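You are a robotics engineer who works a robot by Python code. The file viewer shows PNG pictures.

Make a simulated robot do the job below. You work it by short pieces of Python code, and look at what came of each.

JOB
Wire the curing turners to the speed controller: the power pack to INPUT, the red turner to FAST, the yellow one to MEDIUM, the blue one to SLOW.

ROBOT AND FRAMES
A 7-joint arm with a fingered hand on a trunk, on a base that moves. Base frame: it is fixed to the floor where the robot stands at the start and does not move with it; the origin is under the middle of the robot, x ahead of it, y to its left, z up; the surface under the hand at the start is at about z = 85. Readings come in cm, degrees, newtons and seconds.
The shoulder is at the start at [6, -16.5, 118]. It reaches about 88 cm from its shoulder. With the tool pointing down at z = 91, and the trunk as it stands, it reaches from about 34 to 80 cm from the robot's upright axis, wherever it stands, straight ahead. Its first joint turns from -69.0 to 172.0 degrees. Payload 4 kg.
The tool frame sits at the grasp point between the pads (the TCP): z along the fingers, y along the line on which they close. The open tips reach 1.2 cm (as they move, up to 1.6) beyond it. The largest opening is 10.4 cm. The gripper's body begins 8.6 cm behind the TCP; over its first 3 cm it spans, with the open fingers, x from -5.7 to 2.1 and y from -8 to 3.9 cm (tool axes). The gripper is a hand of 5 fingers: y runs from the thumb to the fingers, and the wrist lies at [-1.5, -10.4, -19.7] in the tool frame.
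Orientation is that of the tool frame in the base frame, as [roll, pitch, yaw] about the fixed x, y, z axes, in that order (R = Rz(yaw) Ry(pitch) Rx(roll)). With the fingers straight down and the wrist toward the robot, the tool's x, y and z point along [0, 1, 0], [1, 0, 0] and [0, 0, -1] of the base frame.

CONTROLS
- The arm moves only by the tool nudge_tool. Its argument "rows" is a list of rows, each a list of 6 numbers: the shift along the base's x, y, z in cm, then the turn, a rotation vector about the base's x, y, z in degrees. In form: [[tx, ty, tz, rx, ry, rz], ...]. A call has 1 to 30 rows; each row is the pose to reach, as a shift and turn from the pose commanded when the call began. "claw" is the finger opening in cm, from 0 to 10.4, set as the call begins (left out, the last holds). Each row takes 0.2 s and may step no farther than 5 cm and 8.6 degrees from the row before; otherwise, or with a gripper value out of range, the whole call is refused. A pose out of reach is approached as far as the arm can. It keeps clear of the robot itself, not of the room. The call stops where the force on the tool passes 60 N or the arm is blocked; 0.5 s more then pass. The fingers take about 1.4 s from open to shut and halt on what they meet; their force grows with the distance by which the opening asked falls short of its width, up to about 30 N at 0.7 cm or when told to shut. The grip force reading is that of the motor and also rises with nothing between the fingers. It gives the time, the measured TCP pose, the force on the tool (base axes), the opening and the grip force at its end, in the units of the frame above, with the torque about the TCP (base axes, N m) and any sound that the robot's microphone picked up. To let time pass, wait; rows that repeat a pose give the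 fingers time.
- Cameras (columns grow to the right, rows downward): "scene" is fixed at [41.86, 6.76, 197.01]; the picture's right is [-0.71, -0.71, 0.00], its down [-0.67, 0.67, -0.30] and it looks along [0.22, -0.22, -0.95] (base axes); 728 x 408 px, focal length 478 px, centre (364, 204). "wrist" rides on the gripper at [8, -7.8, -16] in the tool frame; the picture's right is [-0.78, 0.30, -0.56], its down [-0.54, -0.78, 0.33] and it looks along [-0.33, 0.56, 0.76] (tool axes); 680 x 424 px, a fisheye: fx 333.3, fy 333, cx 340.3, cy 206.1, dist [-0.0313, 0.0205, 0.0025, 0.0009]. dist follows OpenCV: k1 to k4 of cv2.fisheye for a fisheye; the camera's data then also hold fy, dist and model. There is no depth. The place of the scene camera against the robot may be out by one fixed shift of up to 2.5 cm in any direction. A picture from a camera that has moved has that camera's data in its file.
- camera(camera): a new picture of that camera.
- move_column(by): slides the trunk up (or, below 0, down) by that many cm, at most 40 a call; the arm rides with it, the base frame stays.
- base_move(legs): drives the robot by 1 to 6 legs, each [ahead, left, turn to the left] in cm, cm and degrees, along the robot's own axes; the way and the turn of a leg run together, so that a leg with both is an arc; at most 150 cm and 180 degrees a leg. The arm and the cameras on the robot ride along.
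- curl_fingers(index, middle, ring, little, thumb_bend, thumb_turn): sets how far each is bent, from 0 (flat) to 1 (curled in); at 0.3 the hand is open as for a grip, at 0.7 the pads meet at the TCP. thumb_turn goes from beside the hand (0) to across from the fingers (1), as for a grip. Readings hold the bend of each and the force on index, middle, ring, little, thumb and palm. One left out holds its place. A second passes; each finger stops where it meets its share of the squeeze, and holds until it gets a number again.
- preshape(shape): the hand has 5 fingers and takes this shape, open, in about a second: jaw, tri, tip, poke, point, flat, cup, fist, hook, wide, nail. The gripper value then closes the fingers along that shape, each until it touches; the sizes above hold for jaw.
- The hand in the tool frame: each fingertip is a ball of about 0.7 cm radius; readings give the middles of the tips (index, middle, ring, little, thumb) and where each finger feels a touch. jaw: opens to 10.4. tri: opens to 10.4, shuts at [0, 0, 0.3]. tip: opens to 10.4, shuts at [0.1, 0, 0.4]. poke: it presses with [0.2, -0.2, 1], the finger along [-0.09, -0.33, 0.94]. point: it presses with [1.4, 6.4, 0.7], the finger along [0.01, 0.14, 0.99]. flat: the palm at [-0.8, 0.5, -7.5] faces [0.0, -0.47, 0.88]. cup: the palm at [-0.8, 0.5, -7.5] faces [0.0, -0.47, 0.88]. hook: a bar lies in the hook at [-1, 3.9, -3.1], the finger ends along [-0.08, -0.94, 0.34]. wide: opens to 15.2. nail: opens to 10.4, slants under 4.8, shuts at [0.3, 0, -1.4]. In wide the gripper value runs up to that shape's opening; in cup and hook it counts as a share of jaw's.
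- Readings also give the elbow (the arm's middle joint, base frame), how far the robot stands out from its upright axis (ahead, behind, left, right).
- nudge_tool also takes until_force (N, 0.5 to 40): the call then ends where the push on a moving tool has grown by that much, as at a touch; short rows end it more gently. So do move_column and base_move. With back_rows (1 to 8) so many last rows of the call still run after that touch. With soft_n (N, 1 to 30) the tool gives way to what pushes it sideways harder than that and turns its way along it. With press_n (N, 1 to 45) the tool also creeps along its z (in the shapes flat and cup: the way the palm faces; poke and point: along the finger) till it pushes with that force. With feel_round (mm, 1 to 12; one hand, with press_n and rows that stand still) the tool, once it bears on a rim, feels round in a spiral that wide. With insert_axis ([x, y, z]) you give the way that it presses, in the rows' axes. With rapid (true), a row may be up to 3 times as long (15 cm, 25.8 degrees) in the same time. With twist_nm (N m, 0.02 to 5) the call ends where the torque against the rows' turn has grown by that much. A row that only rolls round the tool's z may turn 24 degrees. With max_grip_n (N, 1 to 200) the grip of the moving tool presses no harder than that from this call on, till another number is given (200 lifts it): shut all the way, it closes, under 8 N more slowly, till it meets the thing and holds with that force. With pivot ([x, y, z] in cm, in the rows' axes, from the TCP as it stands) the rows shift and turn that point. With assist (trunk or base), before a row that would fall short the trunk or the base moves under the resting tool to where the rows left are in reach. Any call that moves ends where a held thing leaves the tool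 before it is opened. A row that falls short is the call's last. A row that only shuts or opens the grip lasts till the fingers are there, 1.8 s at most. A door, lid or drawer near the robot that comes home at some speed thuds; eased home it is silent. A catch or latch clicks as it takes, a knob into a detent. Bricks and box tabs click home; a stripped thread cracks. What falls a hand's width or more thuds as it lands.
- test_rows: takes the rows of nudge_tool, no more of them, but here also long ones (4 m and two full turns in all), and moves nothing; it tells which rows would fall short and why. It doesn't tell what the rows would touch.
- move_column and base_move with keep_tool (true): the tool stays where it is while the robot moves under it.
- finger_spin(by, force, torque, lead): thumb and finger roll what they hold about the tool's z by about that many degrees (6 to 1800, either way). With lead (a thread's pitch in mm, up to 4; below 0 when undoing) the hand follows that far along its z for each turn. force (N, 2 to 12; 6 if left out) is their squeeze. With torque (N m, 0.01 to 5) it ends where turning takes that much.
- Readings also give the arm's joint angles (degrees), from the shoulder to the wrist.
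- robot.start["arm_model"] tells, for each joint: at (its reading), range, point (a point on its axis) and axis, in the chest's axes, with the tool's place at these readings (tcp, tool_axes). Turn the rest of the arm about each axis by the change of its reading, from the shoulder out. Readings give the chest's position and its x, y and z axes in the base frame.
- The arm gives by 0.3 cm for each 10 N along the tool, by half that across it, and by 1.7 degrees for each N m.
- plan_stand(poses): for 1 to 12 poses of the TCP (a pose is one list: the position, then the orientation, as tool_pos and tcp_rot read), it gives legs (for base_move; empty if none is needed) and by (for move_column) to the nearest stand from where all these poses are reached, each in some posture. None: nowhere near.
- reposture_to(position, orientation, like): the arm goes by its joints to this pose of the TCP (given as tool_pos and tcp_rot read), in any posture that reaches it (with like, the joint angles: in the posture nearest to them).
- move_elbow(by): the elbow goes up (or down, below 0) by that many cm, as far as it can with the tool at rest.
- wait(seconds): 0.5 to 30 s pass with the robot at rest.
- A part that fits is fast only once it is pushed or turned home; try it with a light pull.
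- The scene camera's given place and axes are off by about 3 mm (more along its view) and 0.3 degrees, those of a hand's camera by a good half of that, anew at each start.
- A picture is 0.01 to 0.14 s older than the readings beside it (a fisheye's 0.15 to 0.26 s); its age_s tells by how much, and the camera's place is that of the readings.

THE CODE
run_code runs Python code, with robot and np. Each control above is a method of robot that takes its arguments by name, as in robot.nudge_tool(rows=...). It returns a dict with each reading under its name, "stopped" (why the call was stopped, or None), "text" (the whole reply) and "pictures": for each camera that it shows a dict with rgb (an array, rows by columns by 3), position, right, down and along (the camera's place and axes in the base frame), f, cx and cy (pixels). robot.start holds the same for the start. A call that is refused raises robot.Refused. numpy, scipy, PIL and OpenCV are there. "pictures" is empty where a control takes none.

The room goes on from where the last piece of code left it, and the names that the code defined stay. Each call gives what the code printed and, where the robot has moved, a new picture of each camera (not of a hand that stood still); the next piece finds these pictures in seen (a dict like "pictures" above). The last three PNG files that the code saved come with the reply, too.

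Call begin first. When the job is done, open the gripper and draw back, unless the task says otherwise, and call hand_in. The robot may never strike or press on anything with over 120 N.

Request:
begin()

```text
The code runs in /workdir/runs/start0.
time: 0.0
tool_pos: [43.55, -28.81, 111.82]
tcp_rot: [180.0, -0.1, 90.0]
force: [-0.1, 1.2, 0.5]
ft_torque: [-0.02, -0.03, -0.01]
opening: 10.37
gripper_force: 0.0
shape: jaw
bend: [0.3, 0.3, 0.3, 0.3, 0.3, 0.97]
finger forces: [0.0, 0.0, 0.1, 0.0, 0.0, 0.0]
fingertips: [[0.56, 5.74, 0.32], [-1.11, 5.96, 0.37], [-2.79, 5.94, -0.01], [-4.26, 5.79, -1.95], [-0.03, -5.92, 0.15]]
joint angles: [51.7, 73.7, -16.8, 127.0, -103.7, 98.3, -139.7]
elbow: [15.03, -49.17, 113.16]
trunk travel left (down, up): [-67.5, 23.5]
robot x, y, heading: [-0.41, 0.24, 0.2]
stands out: [51.2, 24.0, 24.0, 57.1]
chest position: [0.11, -0.33, 118.01]
chest axes: [[1.0, 0.0, -0.0015], [0.0, 1.0, 0.0036], [0.0015, -0.0036, 1.0]]
at 0 s; pictures: scene, wrist
```

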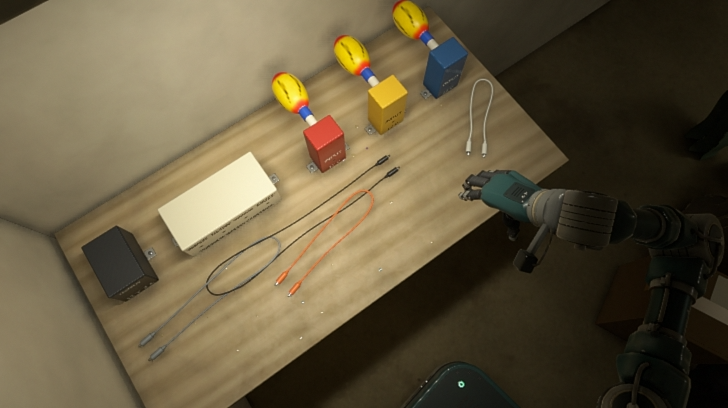

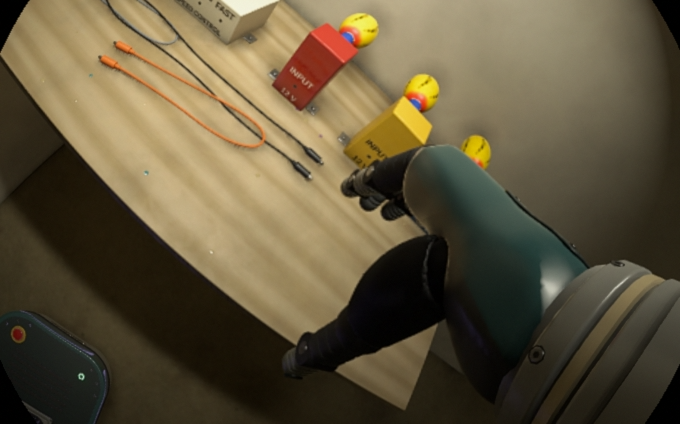

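```python
import numpy as np, cv2
from PIL import Image
from scipy.spatial.transform import Rotation as Ro
print(robot.start.keys())
for k,v in robot.start.items():
    if k not in('pictures','text'): print(k,v)
P=robot.start['pictures']
for c in P: print(c,{k:v for k,v in P[c].items() if k!='rgb'})
def crop(pic,box,s,name):
    im=Image.fromarray(pic['rgb']).crop(box)
    im=im.resize((int(im.width*s),int(im.height*s)),Image.LANCZOS); im.save(name)
crop(P['scene'],(40,120,420,408),4,'a.png')
crop(P['scene'],(250,0,600,230),4,'b.png')
crop(P['wrist'],(60,0,520,230),3,'c.png')
```

```text
dict_keys(['stopped', 'text', 'time', 'tool_pos', 'tcp_rot', 'force', 'ft_torque', 'opening', 'gripper_force', 'shape', 'bend', 'finger forces', 'fingertips', 'joint angles', 'elbow', 'trunk travel left (down, up)', 'robot x, y, heading', 'stands out', 'chest position', 'chest axes', 'pictures', 'arm_model'])
stopped None
time 0.0
tool_pos [43.55, -28.81, 111.82]
tcp_rot [180.0, -0.1, 90.0]
force [-0.1, 1.2, 0.5]
ft_torque [-0.02, -0.03, -0.01]
opening 10.37
gripper_force 0.0
shape jaw
bend [0.3, 0.3, 0.3, 0.3, 0.3, 0.97]
finger forces [0.0, 0.0, 0.1, 0.0, 0.0, 0.0]
fingertips [[0.56, 5.74, 0.32], [-1.11, 5.96, 0.37], [-2.79, 5.94, -0.01], [-4.26, 5.79, -1.95], [-0.03, -5.92, 0.15]]
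joint angles [51.7, 73.7, -16.8, 127.0, -103.7, 98.3, -139.7]
elbow [15.03, -49.17, 113.16]
trunk travel left (down, up) [-67.5, 23.5]
robot x, y, heading [-0.41, 0.24, 0.2]
stands out [51.2, 24.0, 24.0, 57.1]
chest position [0.11, -0.33, 118.01]
chest axes [[1.0, 0.0, -0.0015], [0.0, 1.0, 0.0036], [0.0015, -0.0036, 1.0]]
arm_model {'at': [51.72, 73.69, -16.81, 126.96, -103.68, 98.28, -139.68], 'range': [[-66.0, 170.0], [-23.0, 147.0], [-147.0, 147.0], [2.0, 144.0], [-164.0, 164.0], [-115.0, 115.0], [-172.0, 172.0]], 'point': [[5.82, -9.08, 0.03], [5.82, -16.08, 0.06], [8.07, -25.87, -1.68], [14.94, -48.56, -4.57], [21.54, -43.4, 1.66], [32.73, -29.39, 13.98], [36.05, -29.42, 9.59]], 'axis': [[0.0, -1.0, 0.0036], [-0.6182, -0.0028, -0.786], [0.2208, -0.9604, -0.1702], [-0.5434, -0.266, 0.7962], [0.5144, 0.644, 0.5663], [-0.516, 0.7599, -0.3954], [0.6037, -0.0048, -0.7972]], 'slides': [False, False, False, False, False, False, False], 'tcp': [43.22, -28.01, -5.73], 'tool_axes': [[-0.0002, 1.0, -0.0062], [1.0, 0.0002, 0.0024], [0.0024, -0.0062, -1.0]]}
scene {'position': array([ 41.86,   6.76, 197.01]), 'right': array([-0.7075, -0.7067,  0.    ]), 'down': array([-0.6731,  0.6738, -0.3048]), 'along': array([ 0.2154, -0.2156, -0.9524]), 'f': 477.5, 'cx': 364.0, 'cy': 204.0, 'age_s': 0.048}
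wrist {'position': array([ 35.77, -20.64, 128.  ]), 'right': array([ 0.2965, -0.7765,  0.556 ]), 'down': array([-0.7764, -0.535 , -0.3331]), 'along': array([ 0.5561, -0.3329, -0.7615]), 'f': 333.3, 'cx': 340.3, 'cy': 206.1, 'fy': 333.0, 'dist': array([-0.0313,  0.0205,  0.0025,  0.0009]), 'model': 'fisheye', 'age_s': 0.209}
at 0 s; pictures: a.png, b.png, c.png
```

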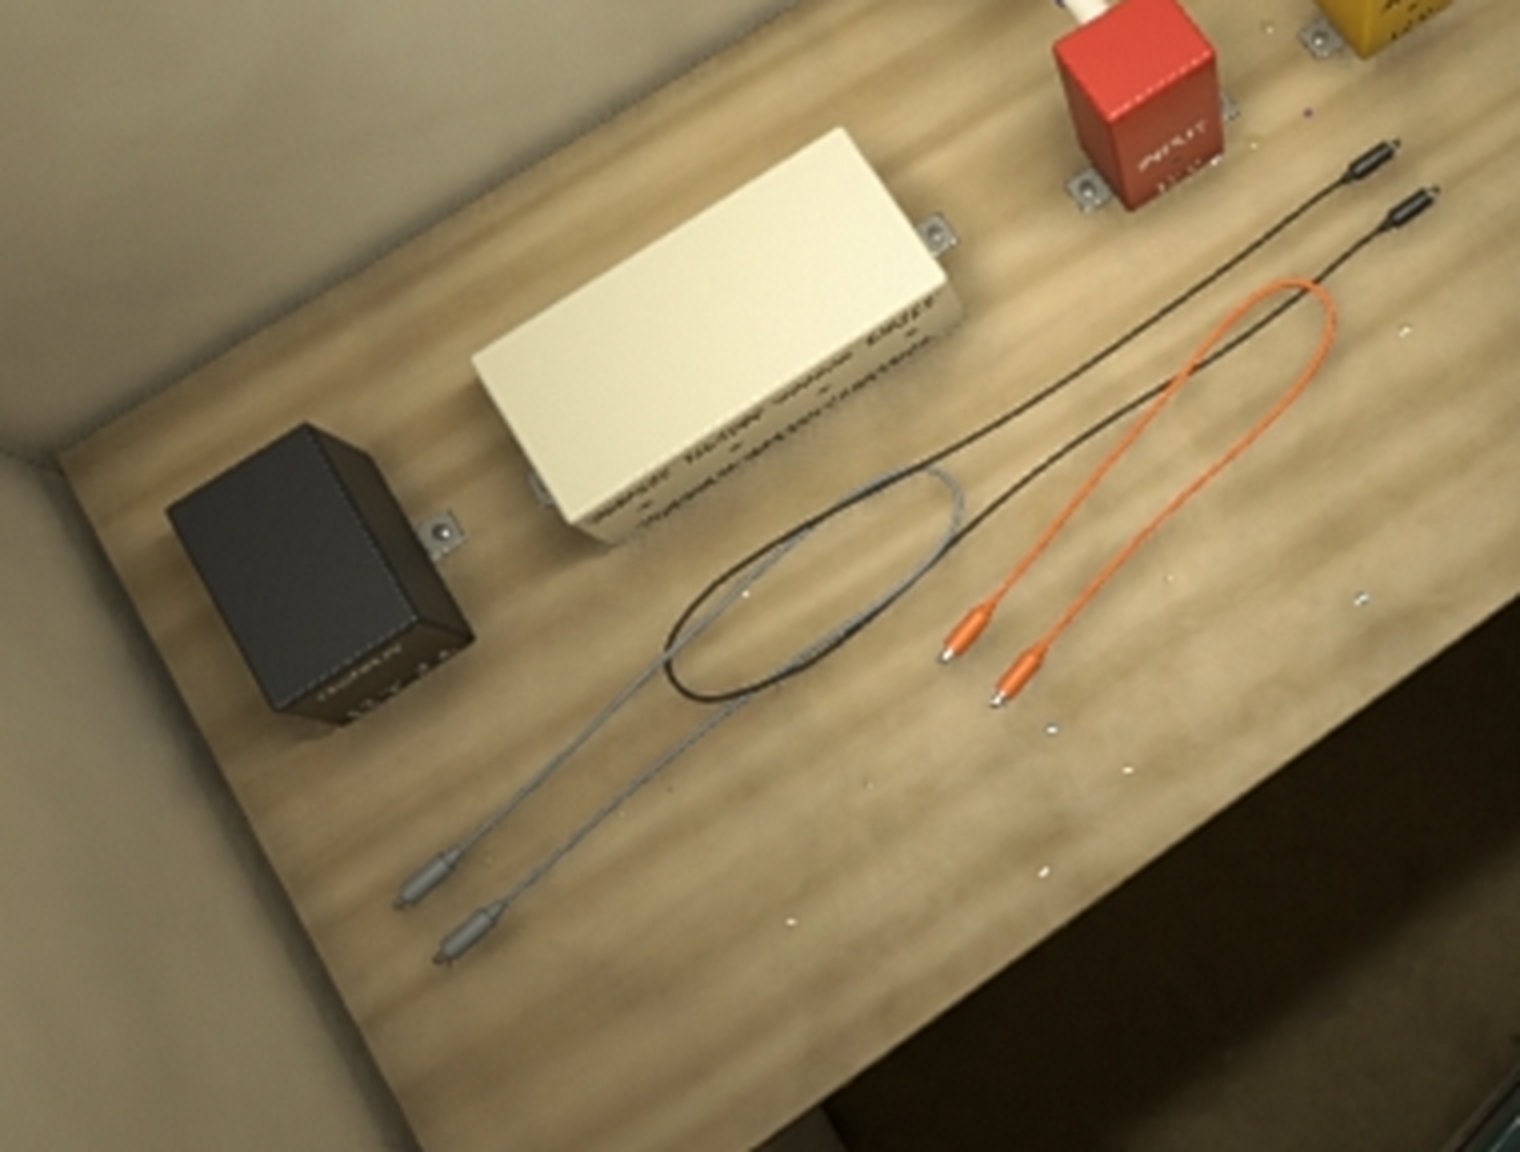

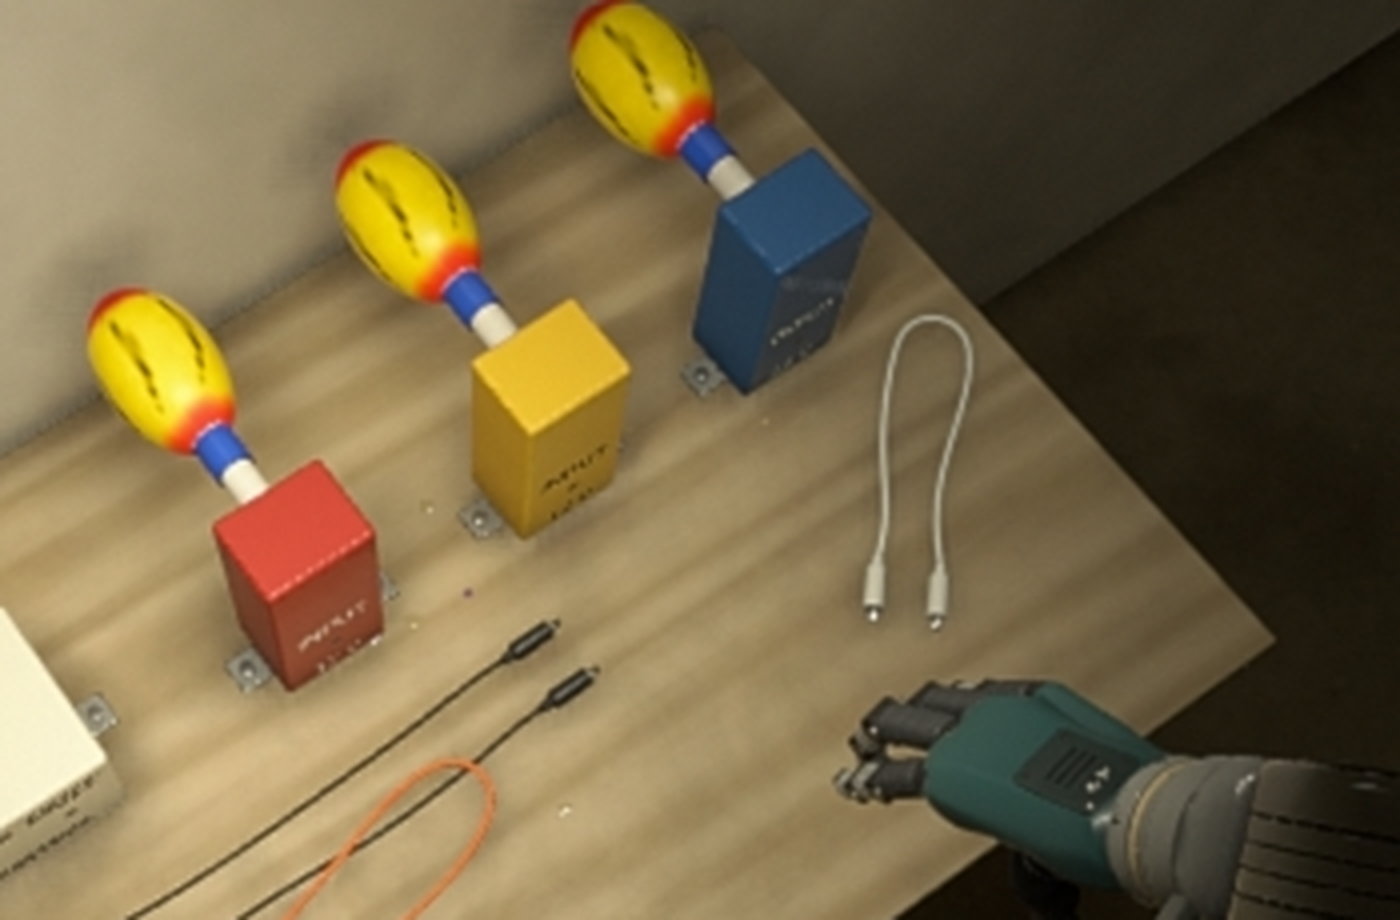

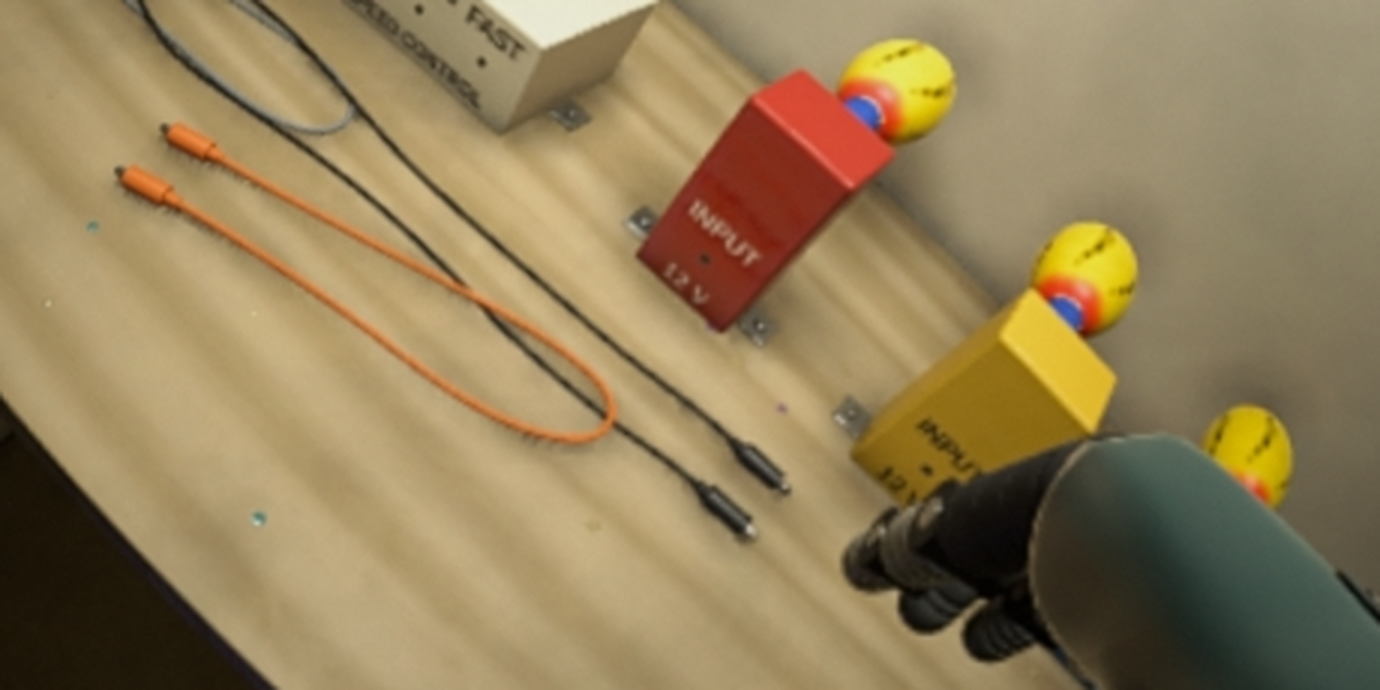

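```python
def ray(pic,u,v):
    if pic.get('model')=='fisheye':
        x=(u-pic['cx'])/pic['f']; y=(v-pic['cy'])/pic['fy']
        td=np.hypot(x,y); k=pic['dist']; t=td
        for _ in range(20):
            t=td/(1+k[0]*t**2+k[1]*t**4+k[2]*t**6+k[3]*t**8)
        s=np.sin(t)/td if td>1e-9 else 1
        d=x*s*pic['right']+y*s*pic['down']+np.cos(t)*pic['along']
    else:
        d=(u-pic['cx'])/pic['f']*pic['right']+(v-pic['cy'])/pic['f']*pic['down']+pic['along']
    return np.array(pic['position'],float),d/np.linalg.norm(d)
def onz(pic,u,v,z):
    o,d=ray(pic,u,v); return o+d*(z-o[2])/d[2]
def onplane(pic,u,v,p,n):
    o,d=ray(pic,u,v); return o+d*np.dot(np.array(p)-o,n)/np.dot(d,n)
def proj(pic,p):
    q=np.array(p,float)-pic['position']
    x,y,z=q@pic['right'],q@pic['down'],q@pic['along']
    if pic.get('model')=='fisheye':
        r=np.hypot(x,y); t=np.arctan2(r,z); k=pic['dist']
        td=t*(1+k[0]*t**2+k[1]*t**4+k[2]*t**6+k[3]*t**8)
        return np.array([pic['cx']+pic['f']*td*x/r, pic['cy']+pic['fy']*td*y/r])
    return np.array([pic['cx']+pic['f']*x/z,pic['cy']+pic['f']*y/z])
def tri(obs):
    A=np.zeros((3,3));b=np.zeros(3)
    for pic,u,v in obs:
        o,d=ray(pic,u,v); M=np.eye(3)-np.outer(d,d); A+=M;b+=M@o
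    p=np.linalg.solve(A,b)
    return p,[np.round(proj(pic,p)-[u,v],1) for pic,u,v in obs]
np.set_printoptions(precision=2,suppress=True,linewidth=150)
S0=P['scene'];W0=P['wrist']
A=lambda x,y:(40+x/4-.5,120+y/4-.5)
B=lambda x,y:(250+x/4-.5,y/4-.5)
C=lambda x,y:(60+x/3-.5,y/3-.5)
pts={'grey1':A(425,880),'grey2':A(468,932),'or1':A(965,632),'or2':A(1018,677),'bk1':A(1372,160),'bk2':A(1412,208),'wh1':B(875,585),'wh2':B(937,593),
'tbl_bl':A(60,458),'tbl_fr':B(1275,638),'tbl_br':B(715,25),'tbl_f':A(820,1105),'tbl_l':A(420,1150),
'pp_fl':A(335,735),'pp_fr':A(473,640),'c_fl':A(608,547),'c_fr':A(960,318),'red_fl':B(290,690),'red_fr':B(385,635),'y_fl':B(525,540),'y_fr':B(610,482),'b_fl':B(748,393),'b_fr':B(830,340)}
for k,v in pts.items(): print(k,onz(S0,*v,85))
print(tri([(S0,*A(965,632)),(W0,*C(190,142))]))
print(tri([(S0,*A(1018,677)),(W0,*C(145,186))]))
print(tri([(S0,*A(1372,160)),(W0,*C(760,466))]))
print(tri([(S0,*A(1412,208)),(W0,*C(727,510))]))
print(tri([(S0,*B(290,690)),(W0,*C(638,257))]))
print(tri([(S0,*B(337,640)),(W0,*C(705,259))]))
print(tri([(S0,*B(573,488)),(W0,*C(927,470))]))
print(tri([(S0,*A(910,333)),(W0,*C(481,62))]))
```

```text
grey1 [79.36 38.96 85.  ]
grey2 [75.39 38.96 85.  ]
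or1 [68.22  8.03 85.  ]
or2 [64.08  7.6  85.  ]
bk1 [ 72.25 -30.31  85.  ]
bk2 [ 68.19 -29.75  85.  ]
wh1 [ 59.37 -48.57  85.  ]
wh2 [ 56.19 -50.95  85.  ]
tbl_bl [114.69  39.59  85.  ]
tbl_fr [ 38.97 -63.74  85.  ]
tbl_br [ 96.07 -73.32  85.  ]
tbl_f [54.59 30.92 85.  ]
tbl_l [68.2  47.73 85.  ]
pp_fl [89.52 37.72 85.  ]
pp_fr [88.27 28.72 85.  ]
c_fl [87.01 19.65 85.  ]
c_fr [82.88 -4.76 85.  ]
red_fl [ 80.65 -17.11  85.  ]
red_fr [ 79.1  -23.95  85.  ]
y_fl [ 77.45 -34.99  85.  ]
y_fr [ 76.44 -41.89  85.  ]
b_fl [ 74.5  -53.11  85.  ]
b_fr [ 73.32 -59.96  85.  ]
(array([68.58,  7.78, 84.81]), [array([-0.1, -1.7]), array([-2.2,  0.5])])
(array([64.46,  7.36, 84.78]), [array([-0.2, -1.7]), array([-2.4,  0.7])])
(array([ 72.2 , -30.58,  85.56]), [array([ 1. , -1.4]), array([-2.5, -0.7])])
(array([ 68.13, -29.99,  85.71]), [array([ 1. , -1.5]), array([-2.7, -0.7])])
(array([ 80.99, -17.66,  84.68]), [array([ 0.8, -1.8]), array([-2.7, -0.4])])
(array([ 79.86, -21.07,  88.8 ]), [array([ 0.8, -1.7]), array([-2.6, -0.5])])
(array([ 76.53, -38.69,  89.18]), [array([ 1.5, -1.4]), array([-2.6, -1.3])])
(array([83.33, -2.07, 88.48]), [array([ 0.4, -2. ]), array([-2.7, -0. ])])
at 0 s; pictures: none, as the robot has not moved
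```

```python
import time
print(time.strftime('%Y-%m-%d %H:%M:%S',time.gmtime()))
st={'r':robot.start}
def show(r,keys=('tool_pos','tcp_rot','force','opening','gripper_force','finger forces','joint angles')):
    print('stopped:',r['stopped'],'|',' '.join(f"{k}={r[k]}" for k in keys if k in r))
def Rof(r): return Ro.from_euler('xyz',r['tcp_rot'],degrees=True).as_matrix()
ims=[]
for sh,cl in [('tip',2.5),('nail',2.5),('tri',2.5)]:
    r=robot.preshape(shape=sh); print(sh,r['fingertips'],r['bend'])
    for c in (cl,1.2):
        r=robot.nudge_tool(rows=[[0]*6]*2,claw=c); print(sh,c,r['opening'],r['fingertips'],r['bend'])
    ims.append(r['pictures']['wrist']['rgb'])
    sc=r['pictures']['scene']['rgb']
    ims.append(cv2.resize(sc[130:254,430:629],(680,424),interpolation=cv2.INTER_CUBIC))
print(r['text'])
Image.fromarray(np.vstack([np.hstack(ims[i:i+2]) for i in (0,2,4)])).save('a.png')
```

```text
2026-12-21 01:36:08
tip [[0.16, 5.88, 0.27], [-0.91, -0.3, -4.3], [-2.48, -0.71, -5.09], [-3.64, -0.75, -5.68], [-0.03, -5.92, 0.15]] [0.31, 0.9, 0.93, 0.92, 0.3, 0.97]
tip 2.5 2.38 [[0.05, 1.91, 0.34], [-0.9, -0.43, -4.76], [-2.5, -0.66, -5.52], [-3.74, -0.78, -6.13], [0.05, -2.01, 0.25]] [0.6, 0.93, 0.95, 0.96, 0.61, 1.0]
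tip 1.2 1.25 [[0.06, 1.29, 0.4], [-0.9, -0.43, -4.76], [-2.53, -0.69, -5.57], [-3.57, -0.8, -6.2], [0.01, -1.26, 0.22]] [0.66, 0.93, 0.95, 0.96, 0.65, 1.0]
Traceback (most recent call last):
  File "code3", line 13, in <module>
    ims.append(r['pictures']['wrist']['rgb'])
               ~~~~~~~~~~~~~^^^^^^^^^
KeyError: 'wrist'
at 5 s; pictures: scene, wrist
```

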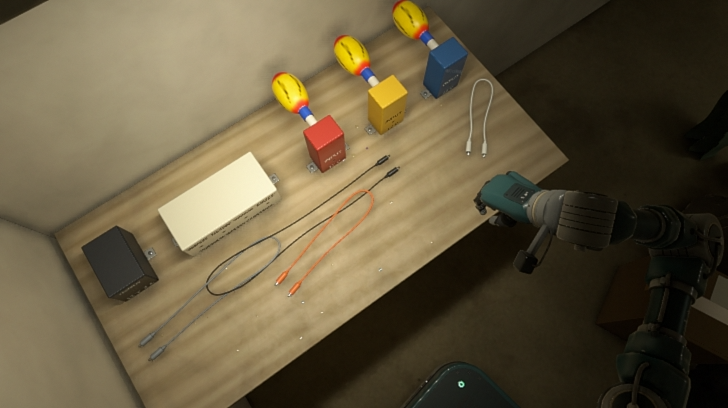

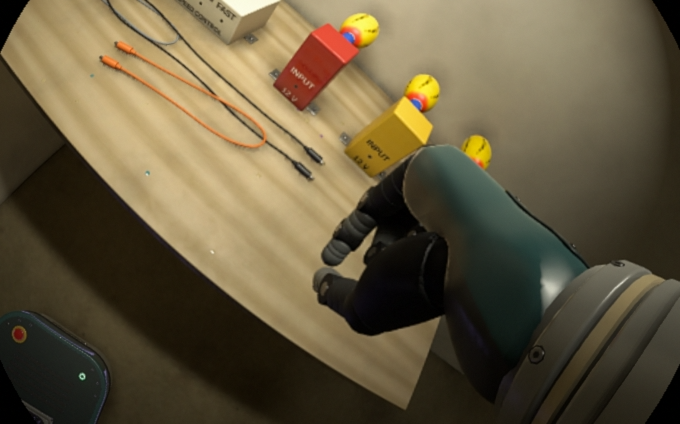

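```python
def cam(c='wrist'):
    r=robot.camera(camera=c); return r['pictures'][c]
ims=[]
for sh,cl in [('nail',2.5),('tri',2.5)]:
    r=robot.preshape(shape=sh); print(sh,r['fingertips'],r['bend'])
    for c in (cl,1.2):
        r=robot.nudge_tool(rows=[[0]*6]*2,claw=c); print(sh,c,r['opening'],r['fingertips'],r['bend'])
    w=cam(); ims.append(cv2.resize(w['rgb'][150:362,200:540],(680,424),interpolation=cv2.INTER_CUBIC))
    sc=cam('scene')['rgb']
    ims.append(cv2.resize(sc[130:254,430:629],(680,424),interpolation=cv2.INTER_CUBIC))
print(r['text'])
Image.fromarray(np.vstack([np.hstack(ims[i:i+2]) for i in (0,2)])).save('a.png')
```

```text
nail [[-0.06, 5.73, 0.14], [-0.9, -0.43, -4.76], [-2.53, -0.69, -5.57], [-3.57, -0.8, -6.2], [0.02, -5.9, 0.26]] [0.31, 0.93, 0.95, 0.96, 0.34, 0.98]
nail 2.5 2.5 [[0.2, 1.95, -1.37], [-0.9, -0.43, -4.76], [-2.54, -0.68, -5.5], [-3.69, -0.9, -6.17], [0.17, -1.96, -1.52]] [0.71, 0.93, 0.95, 0.96, 0.5, 1.0]
nail 1.2 1.19 [[0.29, 1.37, -1.37], [-0.9, -0.43, -4.76], [-2.59, -0.62, -5.58], [-3.62, -0.82, -6.14], [0.29, -1.45, -1.51]] [0.74, 0.93, 0.95, 0.96, 0.5, 1.0]
tri [[0.74, 5.63, 0.39], [-0.85, 5.1, 0.31], [-2.59, -0.62, -5.58], [-3.62, -0.82, -6.14], [0.1, -5.68, 0.21]] [0.31, 0.36, 0.95, 0.96, 0.35, 0.97]
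tri 2.5 2.47 [[0.88, 1.87, 0.4], [-0.95, 1.93, 0.41], [-2.47, -0.68, -5.54], [-3.68, -0.78, -6.19], [0.02, -1.89, 0.2]] [0.61, 0.61, 0.95, 0.96, 0.61, 1.0]
tri 1.2 1.05 [[0.96, 1.23, 0.39], [-0.87, 1.16, 0.42], [-2.56, -0.7, -5.64], [-3.56, -0.76, -6.19], [0.06, -1.07, 0.28]] [0.65, 0.67, 0.95, 0.96, 0.66, 1.0]
time: 14.2
tool_pos: [43.48, -28.71, 112.0]
tcp_rot: [-179.9, -0.1, 90.0]
force: [-0.3, -0.1, -0.3]
mean force: [-0.08, -0.03, 0.15]
ft_torque: [0.01, -0.01, 0.01]
opening: 1.05
gripper_force: 0.2
shape: tri
bend: [0.65, 0.67, 0.95, 0.96, 0.66, 1.0]
finger forces: [0.0, 0.1, 0.0, 0.0, 0.0, 0.1]
fingertips: [[0.96, 1.23, 0.39], [-0.87, 1.16, 0.42], [-2.56, -0.7, -5.64], [-3.56, -0.76, -6.19], [0.06, -1.07, 0.28]]
joint angles: [51.9, 73.6, -16.8, 127.1, -103.6, 98.5, -139.4]
elbow: [15.17, -48.67, 112.94]
joints allow a turn about the tool's z of: [320.0, -20.0]
trunk travel left (down, up): [-67.5, 23.5]
robot x, y, heading: [-0.41, 0.24, 0.2]
stands out: [48.7, 24.0, 24.0, 57.1]
chest position: [0.11, -0.33, 118.01]
chest axes: [[1.0, 0.0, -0.0015], [0.0, 1.0, 0.0036], [0.0015, -0.0036, 1.0]]
at 14 s; pictures: scene, wrist, a.png
```

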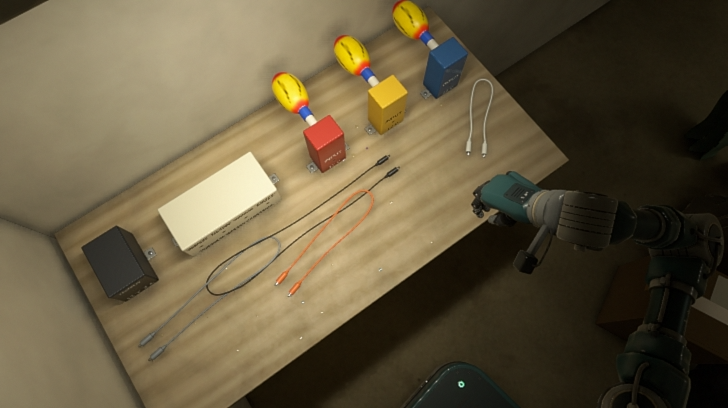

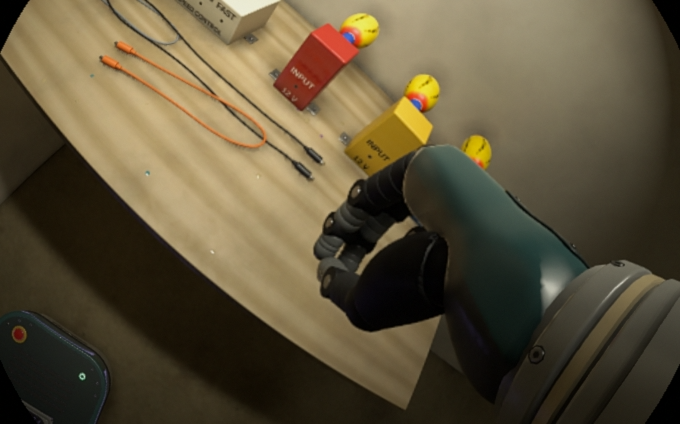

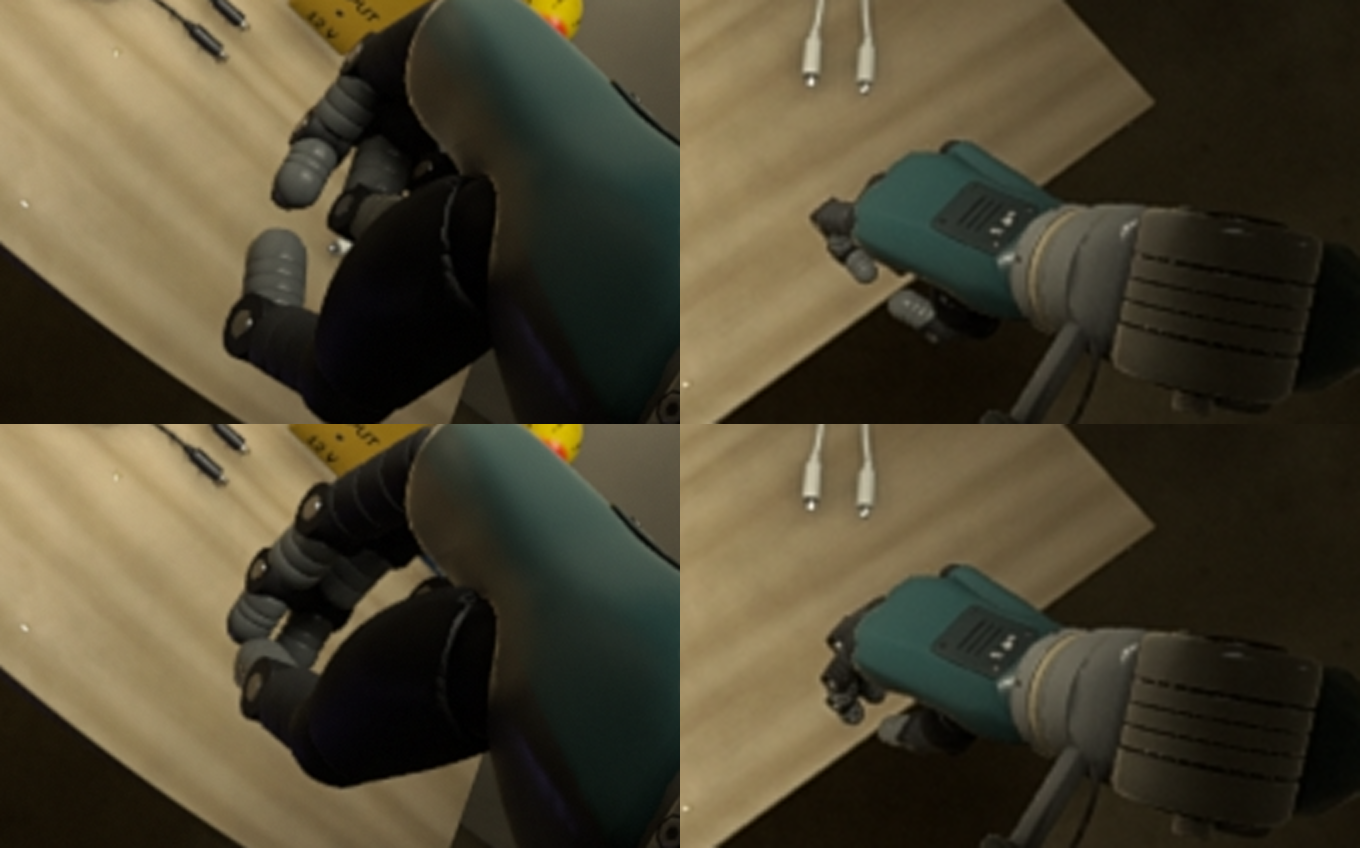

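```python
from scipy.optimize import least_squares
AM=robot.start['arm_model']
AMp=np.array(AM['point']);AMa=np.array(AM['axis']);AMa/=np.linalg.norm(AMa,axis=1)[:,None];AMq=np.array(AM['at']);AMr=np.array(AM['range'])
def fk(q,all=False):
    R=np.eye(3);t=np.zeros(3);pts=[]
    for i in range(7):
        pts.append(R@AMp[i]+t)
        Ri=Ro.from_rotvec(AMa[i]*np.radians(q[i]-AMq[i])).as_matrix()
        t=t+R@(AMp[i]-Ri@AMp[i]); R=R@Ri
    p=R@np.array(AM['tcp'])+t; Rt=R@np.array(AM['tool_axes']).T
    return (p,Rt,np.array(pts)) if all else (p,Rt)
def ik(p,R,q0,margin=5):
    def f(q):
        pp,RR=fk(q)
        return np.r_[pp-p,Ro.from_matrix(RR@R.T).as_rotvec()*30,0.002*(q-AMr.mean(1))]
    s=least_squares(f,np.clip(q0,AMr[:,0]+margin+1,AMr[:,1]-margin-1),bounds=(AMr[:,0]+margin,AMr[:,1]-margin),max_nfev=60)
    return s.x,np.linalg.norm(f(s.x)[:6])
def Rz(a): return Ro.from_euler('z',a,degrees=True).as_matrix()
def Rgrip(yaw,tilt=0,roll=0):
    # tool +x along horizontal direction 'yaw'; tilt>0: hand leans back (fingers point forward); roll about plug axis
    R0=np.array([[1,0,0],[0,-1,0],[0,0,-1.]]).T
    return Rz(yaw)@Ro.from_euler('x',roll,degrees=True).as_matrix()@Ro.from_euler('y',-tilt,degrees=True).as_matrix()@R0
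rng=np.random.default_rng(0)
print(fk(AMq,True)[2])
for yaw in (-9.4,20,45,170.6):
  for p in ([55,-15,-29],[55,10,-29],[55,-15,-45]):
    sols=[]
    for k in range(10):
        q,e=ik(np.array(p,float),Rgrip(yaw),rng.uniform(AMr[:,0],AMr[:,1]))
        if e<0.3 and not any(np.abs(q-s).max()<10 for s in sols): sols.append(q)
    print(yaw,p)
    for q in sols: print('   ',np.round(q),fk(q,True)[2][3].round())
```

```text
[[  5.82  -9.08   0.03]
 [  5.82 -16.08   0.06]
 [  8.07 -25.87  -1.68]
 [ 14.94 -48.56  -4.57]
 [ 21.54 -43.4    1.66]
 [ 32.73 -29.39  13.98]
 [ 36.05 -29.42   9.59]]
-9.4 [55, -15, -29]
    [  92.   26. -109.   84. -100.  106.  -23.] [ 37. -29.   1.]
-9.4 [55, 10, -29]
    [  88.  -15. -109.   47.   89. -110.  159.] [38. -5. -2.]
    [  90.  -16. -114.   47.  -85.  108.  -21.] [38. -5. -0.]
-9.4 [55, -15, -45]
    [  29.  -13.   -1.   69.  -48. -106.   97.] [ 23.  -8. -28.]
    [  55.   20.  -76.   69.   38. -110.  145.] [ 33. -26. -18.]
    [  78.   18. -117.   69. -106.   91.  -22.] [ 38. -25.  -8.]
20 [55, -15, -29]
    [  78.   34.  -90.   98.   52. -110.  131.] [ 34. -34.  -6.]
    [  29.  -16.   -3.   98.  -52. -110.   53.] [ 24.  -7. -27.]
    [  29.  -18.   -1.   98.  125.  108. -129.] [ 23.  -6. -27.]
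20 [55, 10, -29]
    [  97.  -11. -119.   67.  -92.   95.  -35.] [39. -8.  3.]
    [  84.   -6.  -98.   67.   65. -110.  141.] [ 39. -10.  -4.]
20 [55, -15, -45]
    [  78.   25. -118.   83. -124.   85.  -37.] [ 37. -29.  -7.]
    [  19.  -18.    3.   83.  128.   87. -114.] [ 18.  -6. -30.]
    [ 19. -11.  -5.  83. -45. -93.  71.] [ 19.  -9. -31.]
    [  43.   25.  -63.   83.   16. -105.  116.] [ 28. -29. -22.]
    [  29.   14.  -37.   83.  -10. -106.   96.] [ 23. -23. -28.]
45 [55, -15, -29]
    [  25.   -5.   -9.  107.  -32. -107.   38.] [ 22. -13. -30.]
    [ 75.  41. -88. 107.  43. -99. 109.] [ 32. -37.  -7.]
    [  25.  -10.   -5.  107.  143.  104. -146.] [ 22. -10. -29.]
    [ 101.   36. -120.  107. -122.   83.  -57.] [ 34. -35.   4.]
    [  53.   36.  -59.  107.   25. -110.   93.] [ 29. -35. -16.]
45 [55, 10, -29]
    [ 101.   -6. -121.   81. -102.   84.  -47.] [ 39. -11.   6.]
45 [55, -15, -45]
    [  72.   34. -110.   93. -143.   79.  -57.] [ 34. -33. -10.]
    [ 13.  -5.  -7.  93. -32. -83.  50.] [ 16. -13. -32.]
    [  14.   -1.  -12.   93.  152.   85. -126.] [ 16. -15. -32.]
    [ 20.  15. -30.  93. -13. -91.  71.] [ 19. -24. -30.]
    [ 46.  34. -73.  93.  18. -90. 103.] [ 27. -34. -20.]
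170.6 [55, -15, -29]
    [ 68.  52. -74.  87. -73.  64. 125.] [ 27. -42.  -8.]
    [ 45.  40. -35.  87.  84. -85. -52.] [ 26. -37. -18.]
    [111. -16. 142.  87.  88.  77.  37.] [37. -8. 11.]
170.6 [55, 10, -29]
    [ 79.  23. -89.  83.  96. -51. -26.] [ 37. -27.  -6.]
    [ 52.  12. -47.  83.  65. -80. -31.] [ 33. -22. -19.]
170.6 [55, -15, -45]
    [ 32.  29. -27.  71.  72. -78. -71.] [ 23. -32. -25.]
    [ 89. -12. 142.  71.  98.  70.  32.] [ 39. -10.  -2.]
at 14 s; pictures: none, as the robot has not moved
```

```python
PICS={}
def upd(r):
    st['r']=r; return r
def pose():
    r=st['r']; return np.array(r['tool_pos'],float),Rof(r)
upd(r)
def mkrows(p0,R0,p1,R1,step=3.0,astep=6.0):
    d=p1-p0; rv=Ro.from_matrix(R1@R0.T).as_rotvec(degrees=True)
    n=int(max(1,np.ceil(np.linalg.norm(d)/step),np.ceil(np.linalg.norm(rv)/astep)))
    return [list(map(float,np.r_[d,rv]*(i+1)/n)) for i in range(n)]
def goto(p,R=None,step=3.0,astep=6.0,uf=None,fine=True,test=True,**kw):
    p=np.array(p,float)
    p0,R0=pose()
    if R is None: R=R0
    rows=mkrows(p0,R0,p,R,step,astep)
    if test and (len(rows)>2):
        t=robot.test_rows(rows=[rows[-1]])
        st['t']=t
        if 'short' in t['text'] and 'no row' not in t['text'].lower(): print('TEST:',t['text'])
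    while True:
        p0,R0=pose(); rows=mkrows(p0,R0,p,R,step,astep)
        a=dict(kw)
        if uf: a['until_force']=uf
        r=upd(robot.nudge_tool(rows=rows[:30],**a))
        if r['stopped']: print('STOP',r['stopped']); return r
        if len(rows)<=30: break
    return r
r=upd(robot.move_column(by=12)); show(r)
t=robot.test_rows(rows=[[20,30,-20,0,0,0]]); print(t)
```

```text
stopped: None | tool_pos=[43.66, -28.64, 124.04] tcp_rot=[-179.9, -0.1, 90.0] force=[-0.5, -0.2, 0.2] opening=1.13 gripper_force=0.0 finger forces=[0.0, 0.0, 0.0, 0.0, 0.0, 0.1] joint angles=[52.9, 73.7, -17.7, 127.1, -103.4, 98.5, -139.2]
{'stopped': None, 'text': 'every row is in reach\nfingertips at the last pose, as now bent (base frame): [[64.8, 2.2, 103.6], [64.8, 0.4, 103.6], [62.8, -1.2, 109.5], [62.7, -2.3, 110.1], [62.1, 1.3, 103.7]]', 'every row is in reach': '', 'fingertips at the last pose, as now bent (base frame)': [[64.8, 2.2, 103.6], [64.8, 0.4, 103.6], [62.8, -1.2, 109.5], [62.7, -2.3, 110.1], [62.1, 1.3, 103.7]], 'pictures': {}}
at 16 s; pictures: scene, wrist
```

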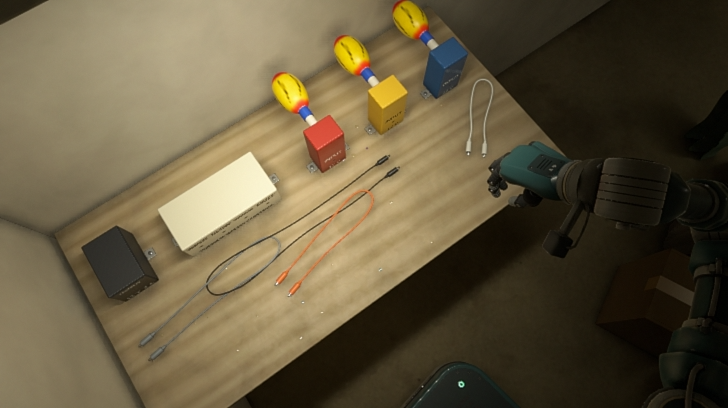

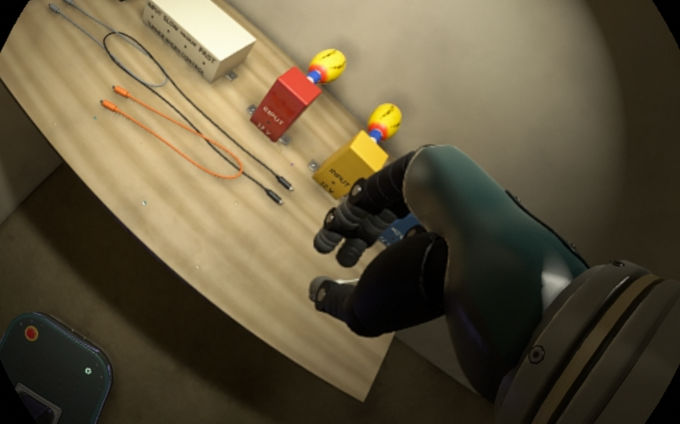

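```python
def goto(p,R=None,step=3.0,astep=6.0,uf=None,test=True,**kw):
    p=np.array(p,float)
    p0,R0=pose()
    if R is None: R=R0
    rows=mkrows(p0,R0,p,R,step,astep)
    if test and (len(rows)>1):
        t=robot.test_rows(rows=[rows[-1]])
        if 'every row is in reach' not in t['text']:
            print('TEST:',t['text']); raise RuntimeError('not in reach')
    while True:
        p0,R0=pose(); rows=mkrows(p0,R0,p,R,step,astep)
        a=dict(kw)
        if uf: a['until_force']=uf
        r=upd(robot.nudge_tool(rows=rows[:30],**a))
        if r['stopped']: print('STOP',r['stopped']); return r
        if len(rows)<=30: break
    return r
def snap(name=None,c='wrist',wait=0.5):
    if wait: upd(robot.wait(seconds=wait))
    w=cam(c); w['r']={k:v for k,v in st['r'].items() if k!='pictures'}
    if name: PICS[name]=w
    return w
for nm,uv,z in [('base corner',(455,362),30),('base r',(520,405),30),('base l',(405,405),30),('box',(598,322),0),('box',(612,268),25)]: print(nm,onz(S0,*uv,z))
r=goto([64,4,99],Rgrip(90)); show(r)
w=snap('s1'); crop(w,(100,0,500,300),3.5,'a.png')
```

```text
base corner [ 19.32 -13.43  30.  ]
base r [ -4.36 -18.41  30.  ]
base l [21.97  7.9  30.  ]
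box [-15.2  -69.04   0.  ]
box [ -0.1 -78.5  25. ]
stopped: None | tool_pos=[63.89, 3.97, 99.05] tcp_rot=[-179.9, -0.1, 90.0] force=[-0.2, 0.0, 0.1] opening=1.13 gripper_force=0.1 finger forces=[0.1, 0.1, 0.1, 0.0, 0.0, 0.1] joint angles=[61.5, 15.7, -67.9, 83.2, -151.0, 79.9, -120.0]
at 21 s; pictures: scene, wrist, a.png
```

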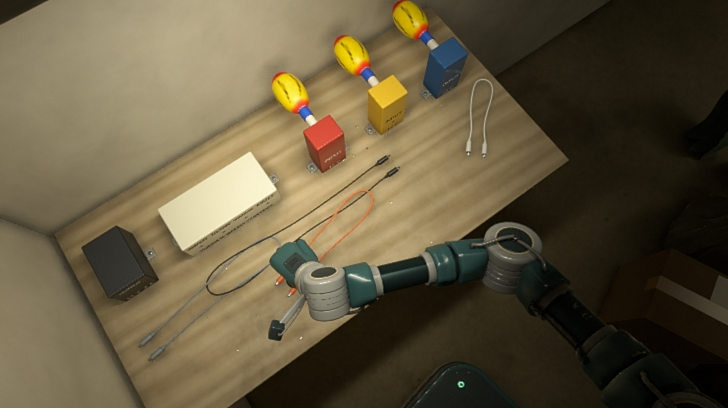

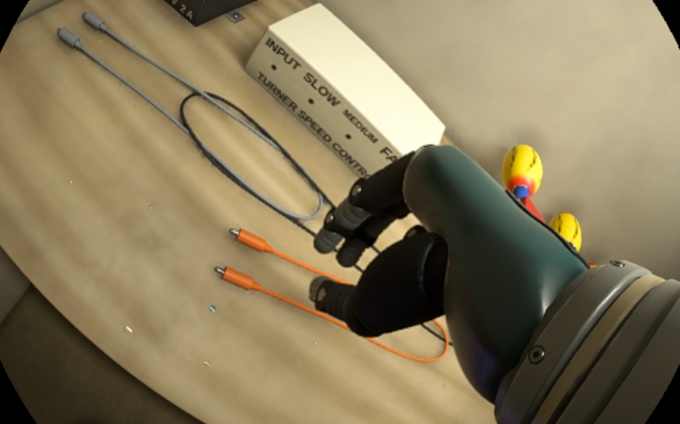

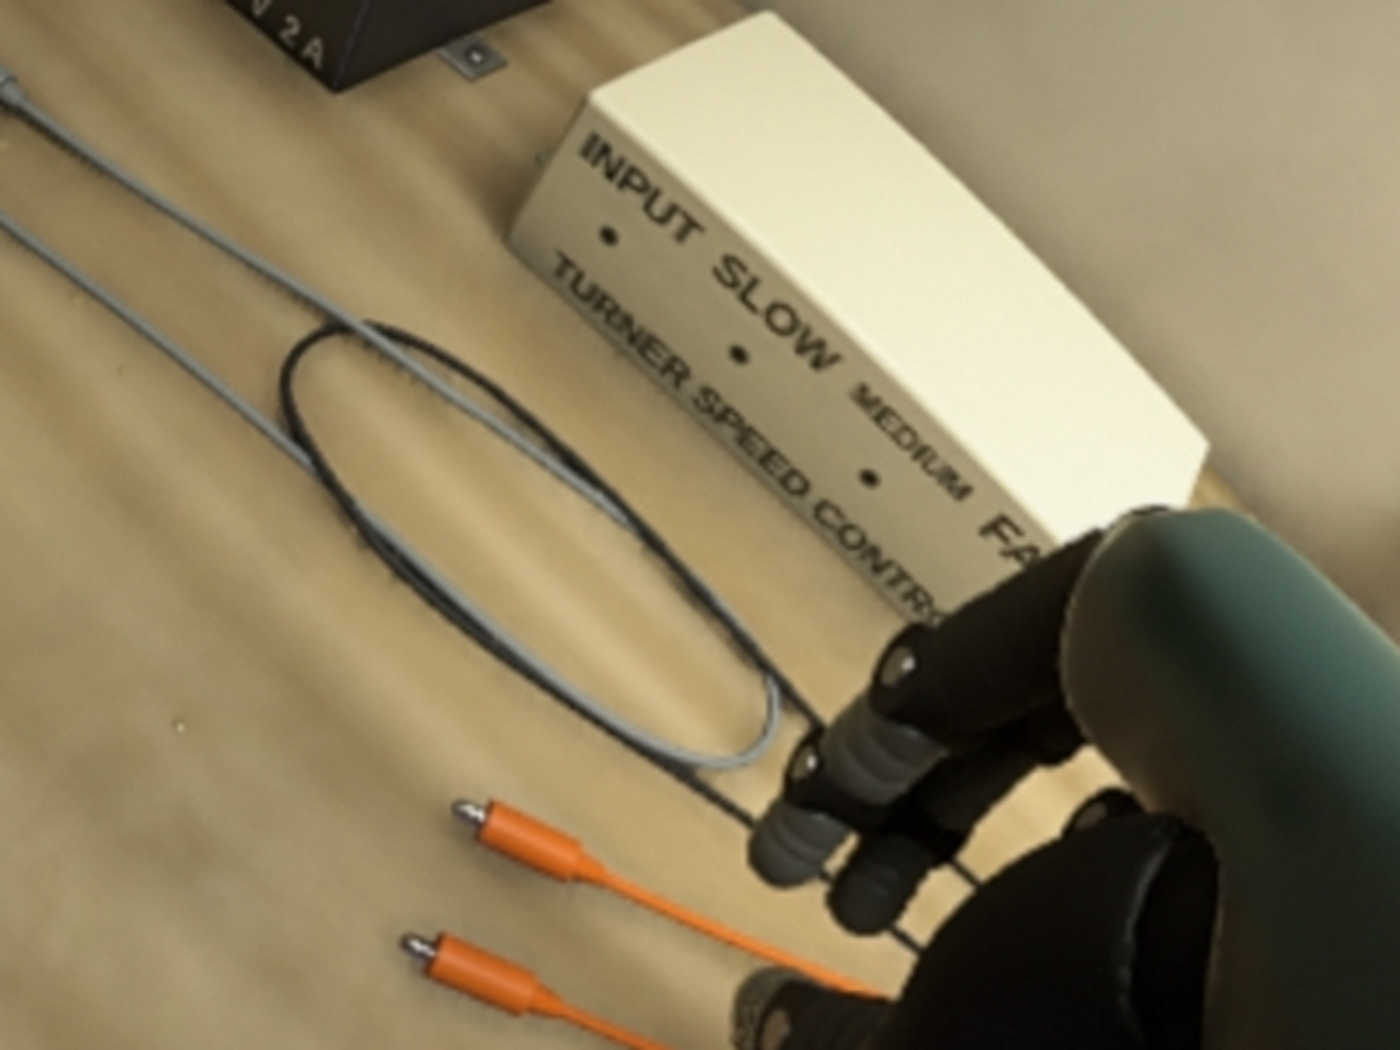

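```python
print(st['r']['fingertips'],st['r']['bend'])
def tool2base(r,p): return np.array(r['tool_pos'])+Rof(r)@np.array(p)
for f in st['r']['fingertips']: print(proj(w,tool2base(st['r'],f)))
r=goto([68,-1,90],Rgrip(90)); show(r)
w=snap('s2'); crop(w,(100,50,400,300),4,'a.png')
print(st['r']['fingertips'],st['r']['bend'])
```

```text
[[0.85, 1.26, 0.37], [-0.81, 1.29, 0.35], [-2.52, -0.67, -5.55], [-3.66, -0.83, -6.13], [-0.03, -1.36, 0.33]] [0.64, 0.65, 0.95, 0.96, 0.65, 1.0]
[326.74 243.33]
[348.23 256.03]
[433.01 279.56]
[455.39 289.64]
[324.86 288.22]
stopped: None | tool_pos=[67.99, -1.02, 89.91] tcp_rot=[180.0, 0.2, 89.9] force=[-0.5, -0.1, -0.3] opening=1.13 gripper_force=0.1 finger forces=[0.0, 0.0, 0.0, 0.0, 0.1, 0.1] joint angles=[57.6, 16.8, -70.6, 68.4, -152.1, 62.8, -124.4]
[[0.85, 1.26, 0.37], [-0.81, 1.29, 0.35], [-2.52, -0.67, -5.55], [-3.66, -0.83, -6.13], [-0.03, -1.36, 0.33]] [0.64, 0.65, 0.95, 0.96, 0.65, 1.0]
at 22 s; pictures: scene, wrist, a.png
```

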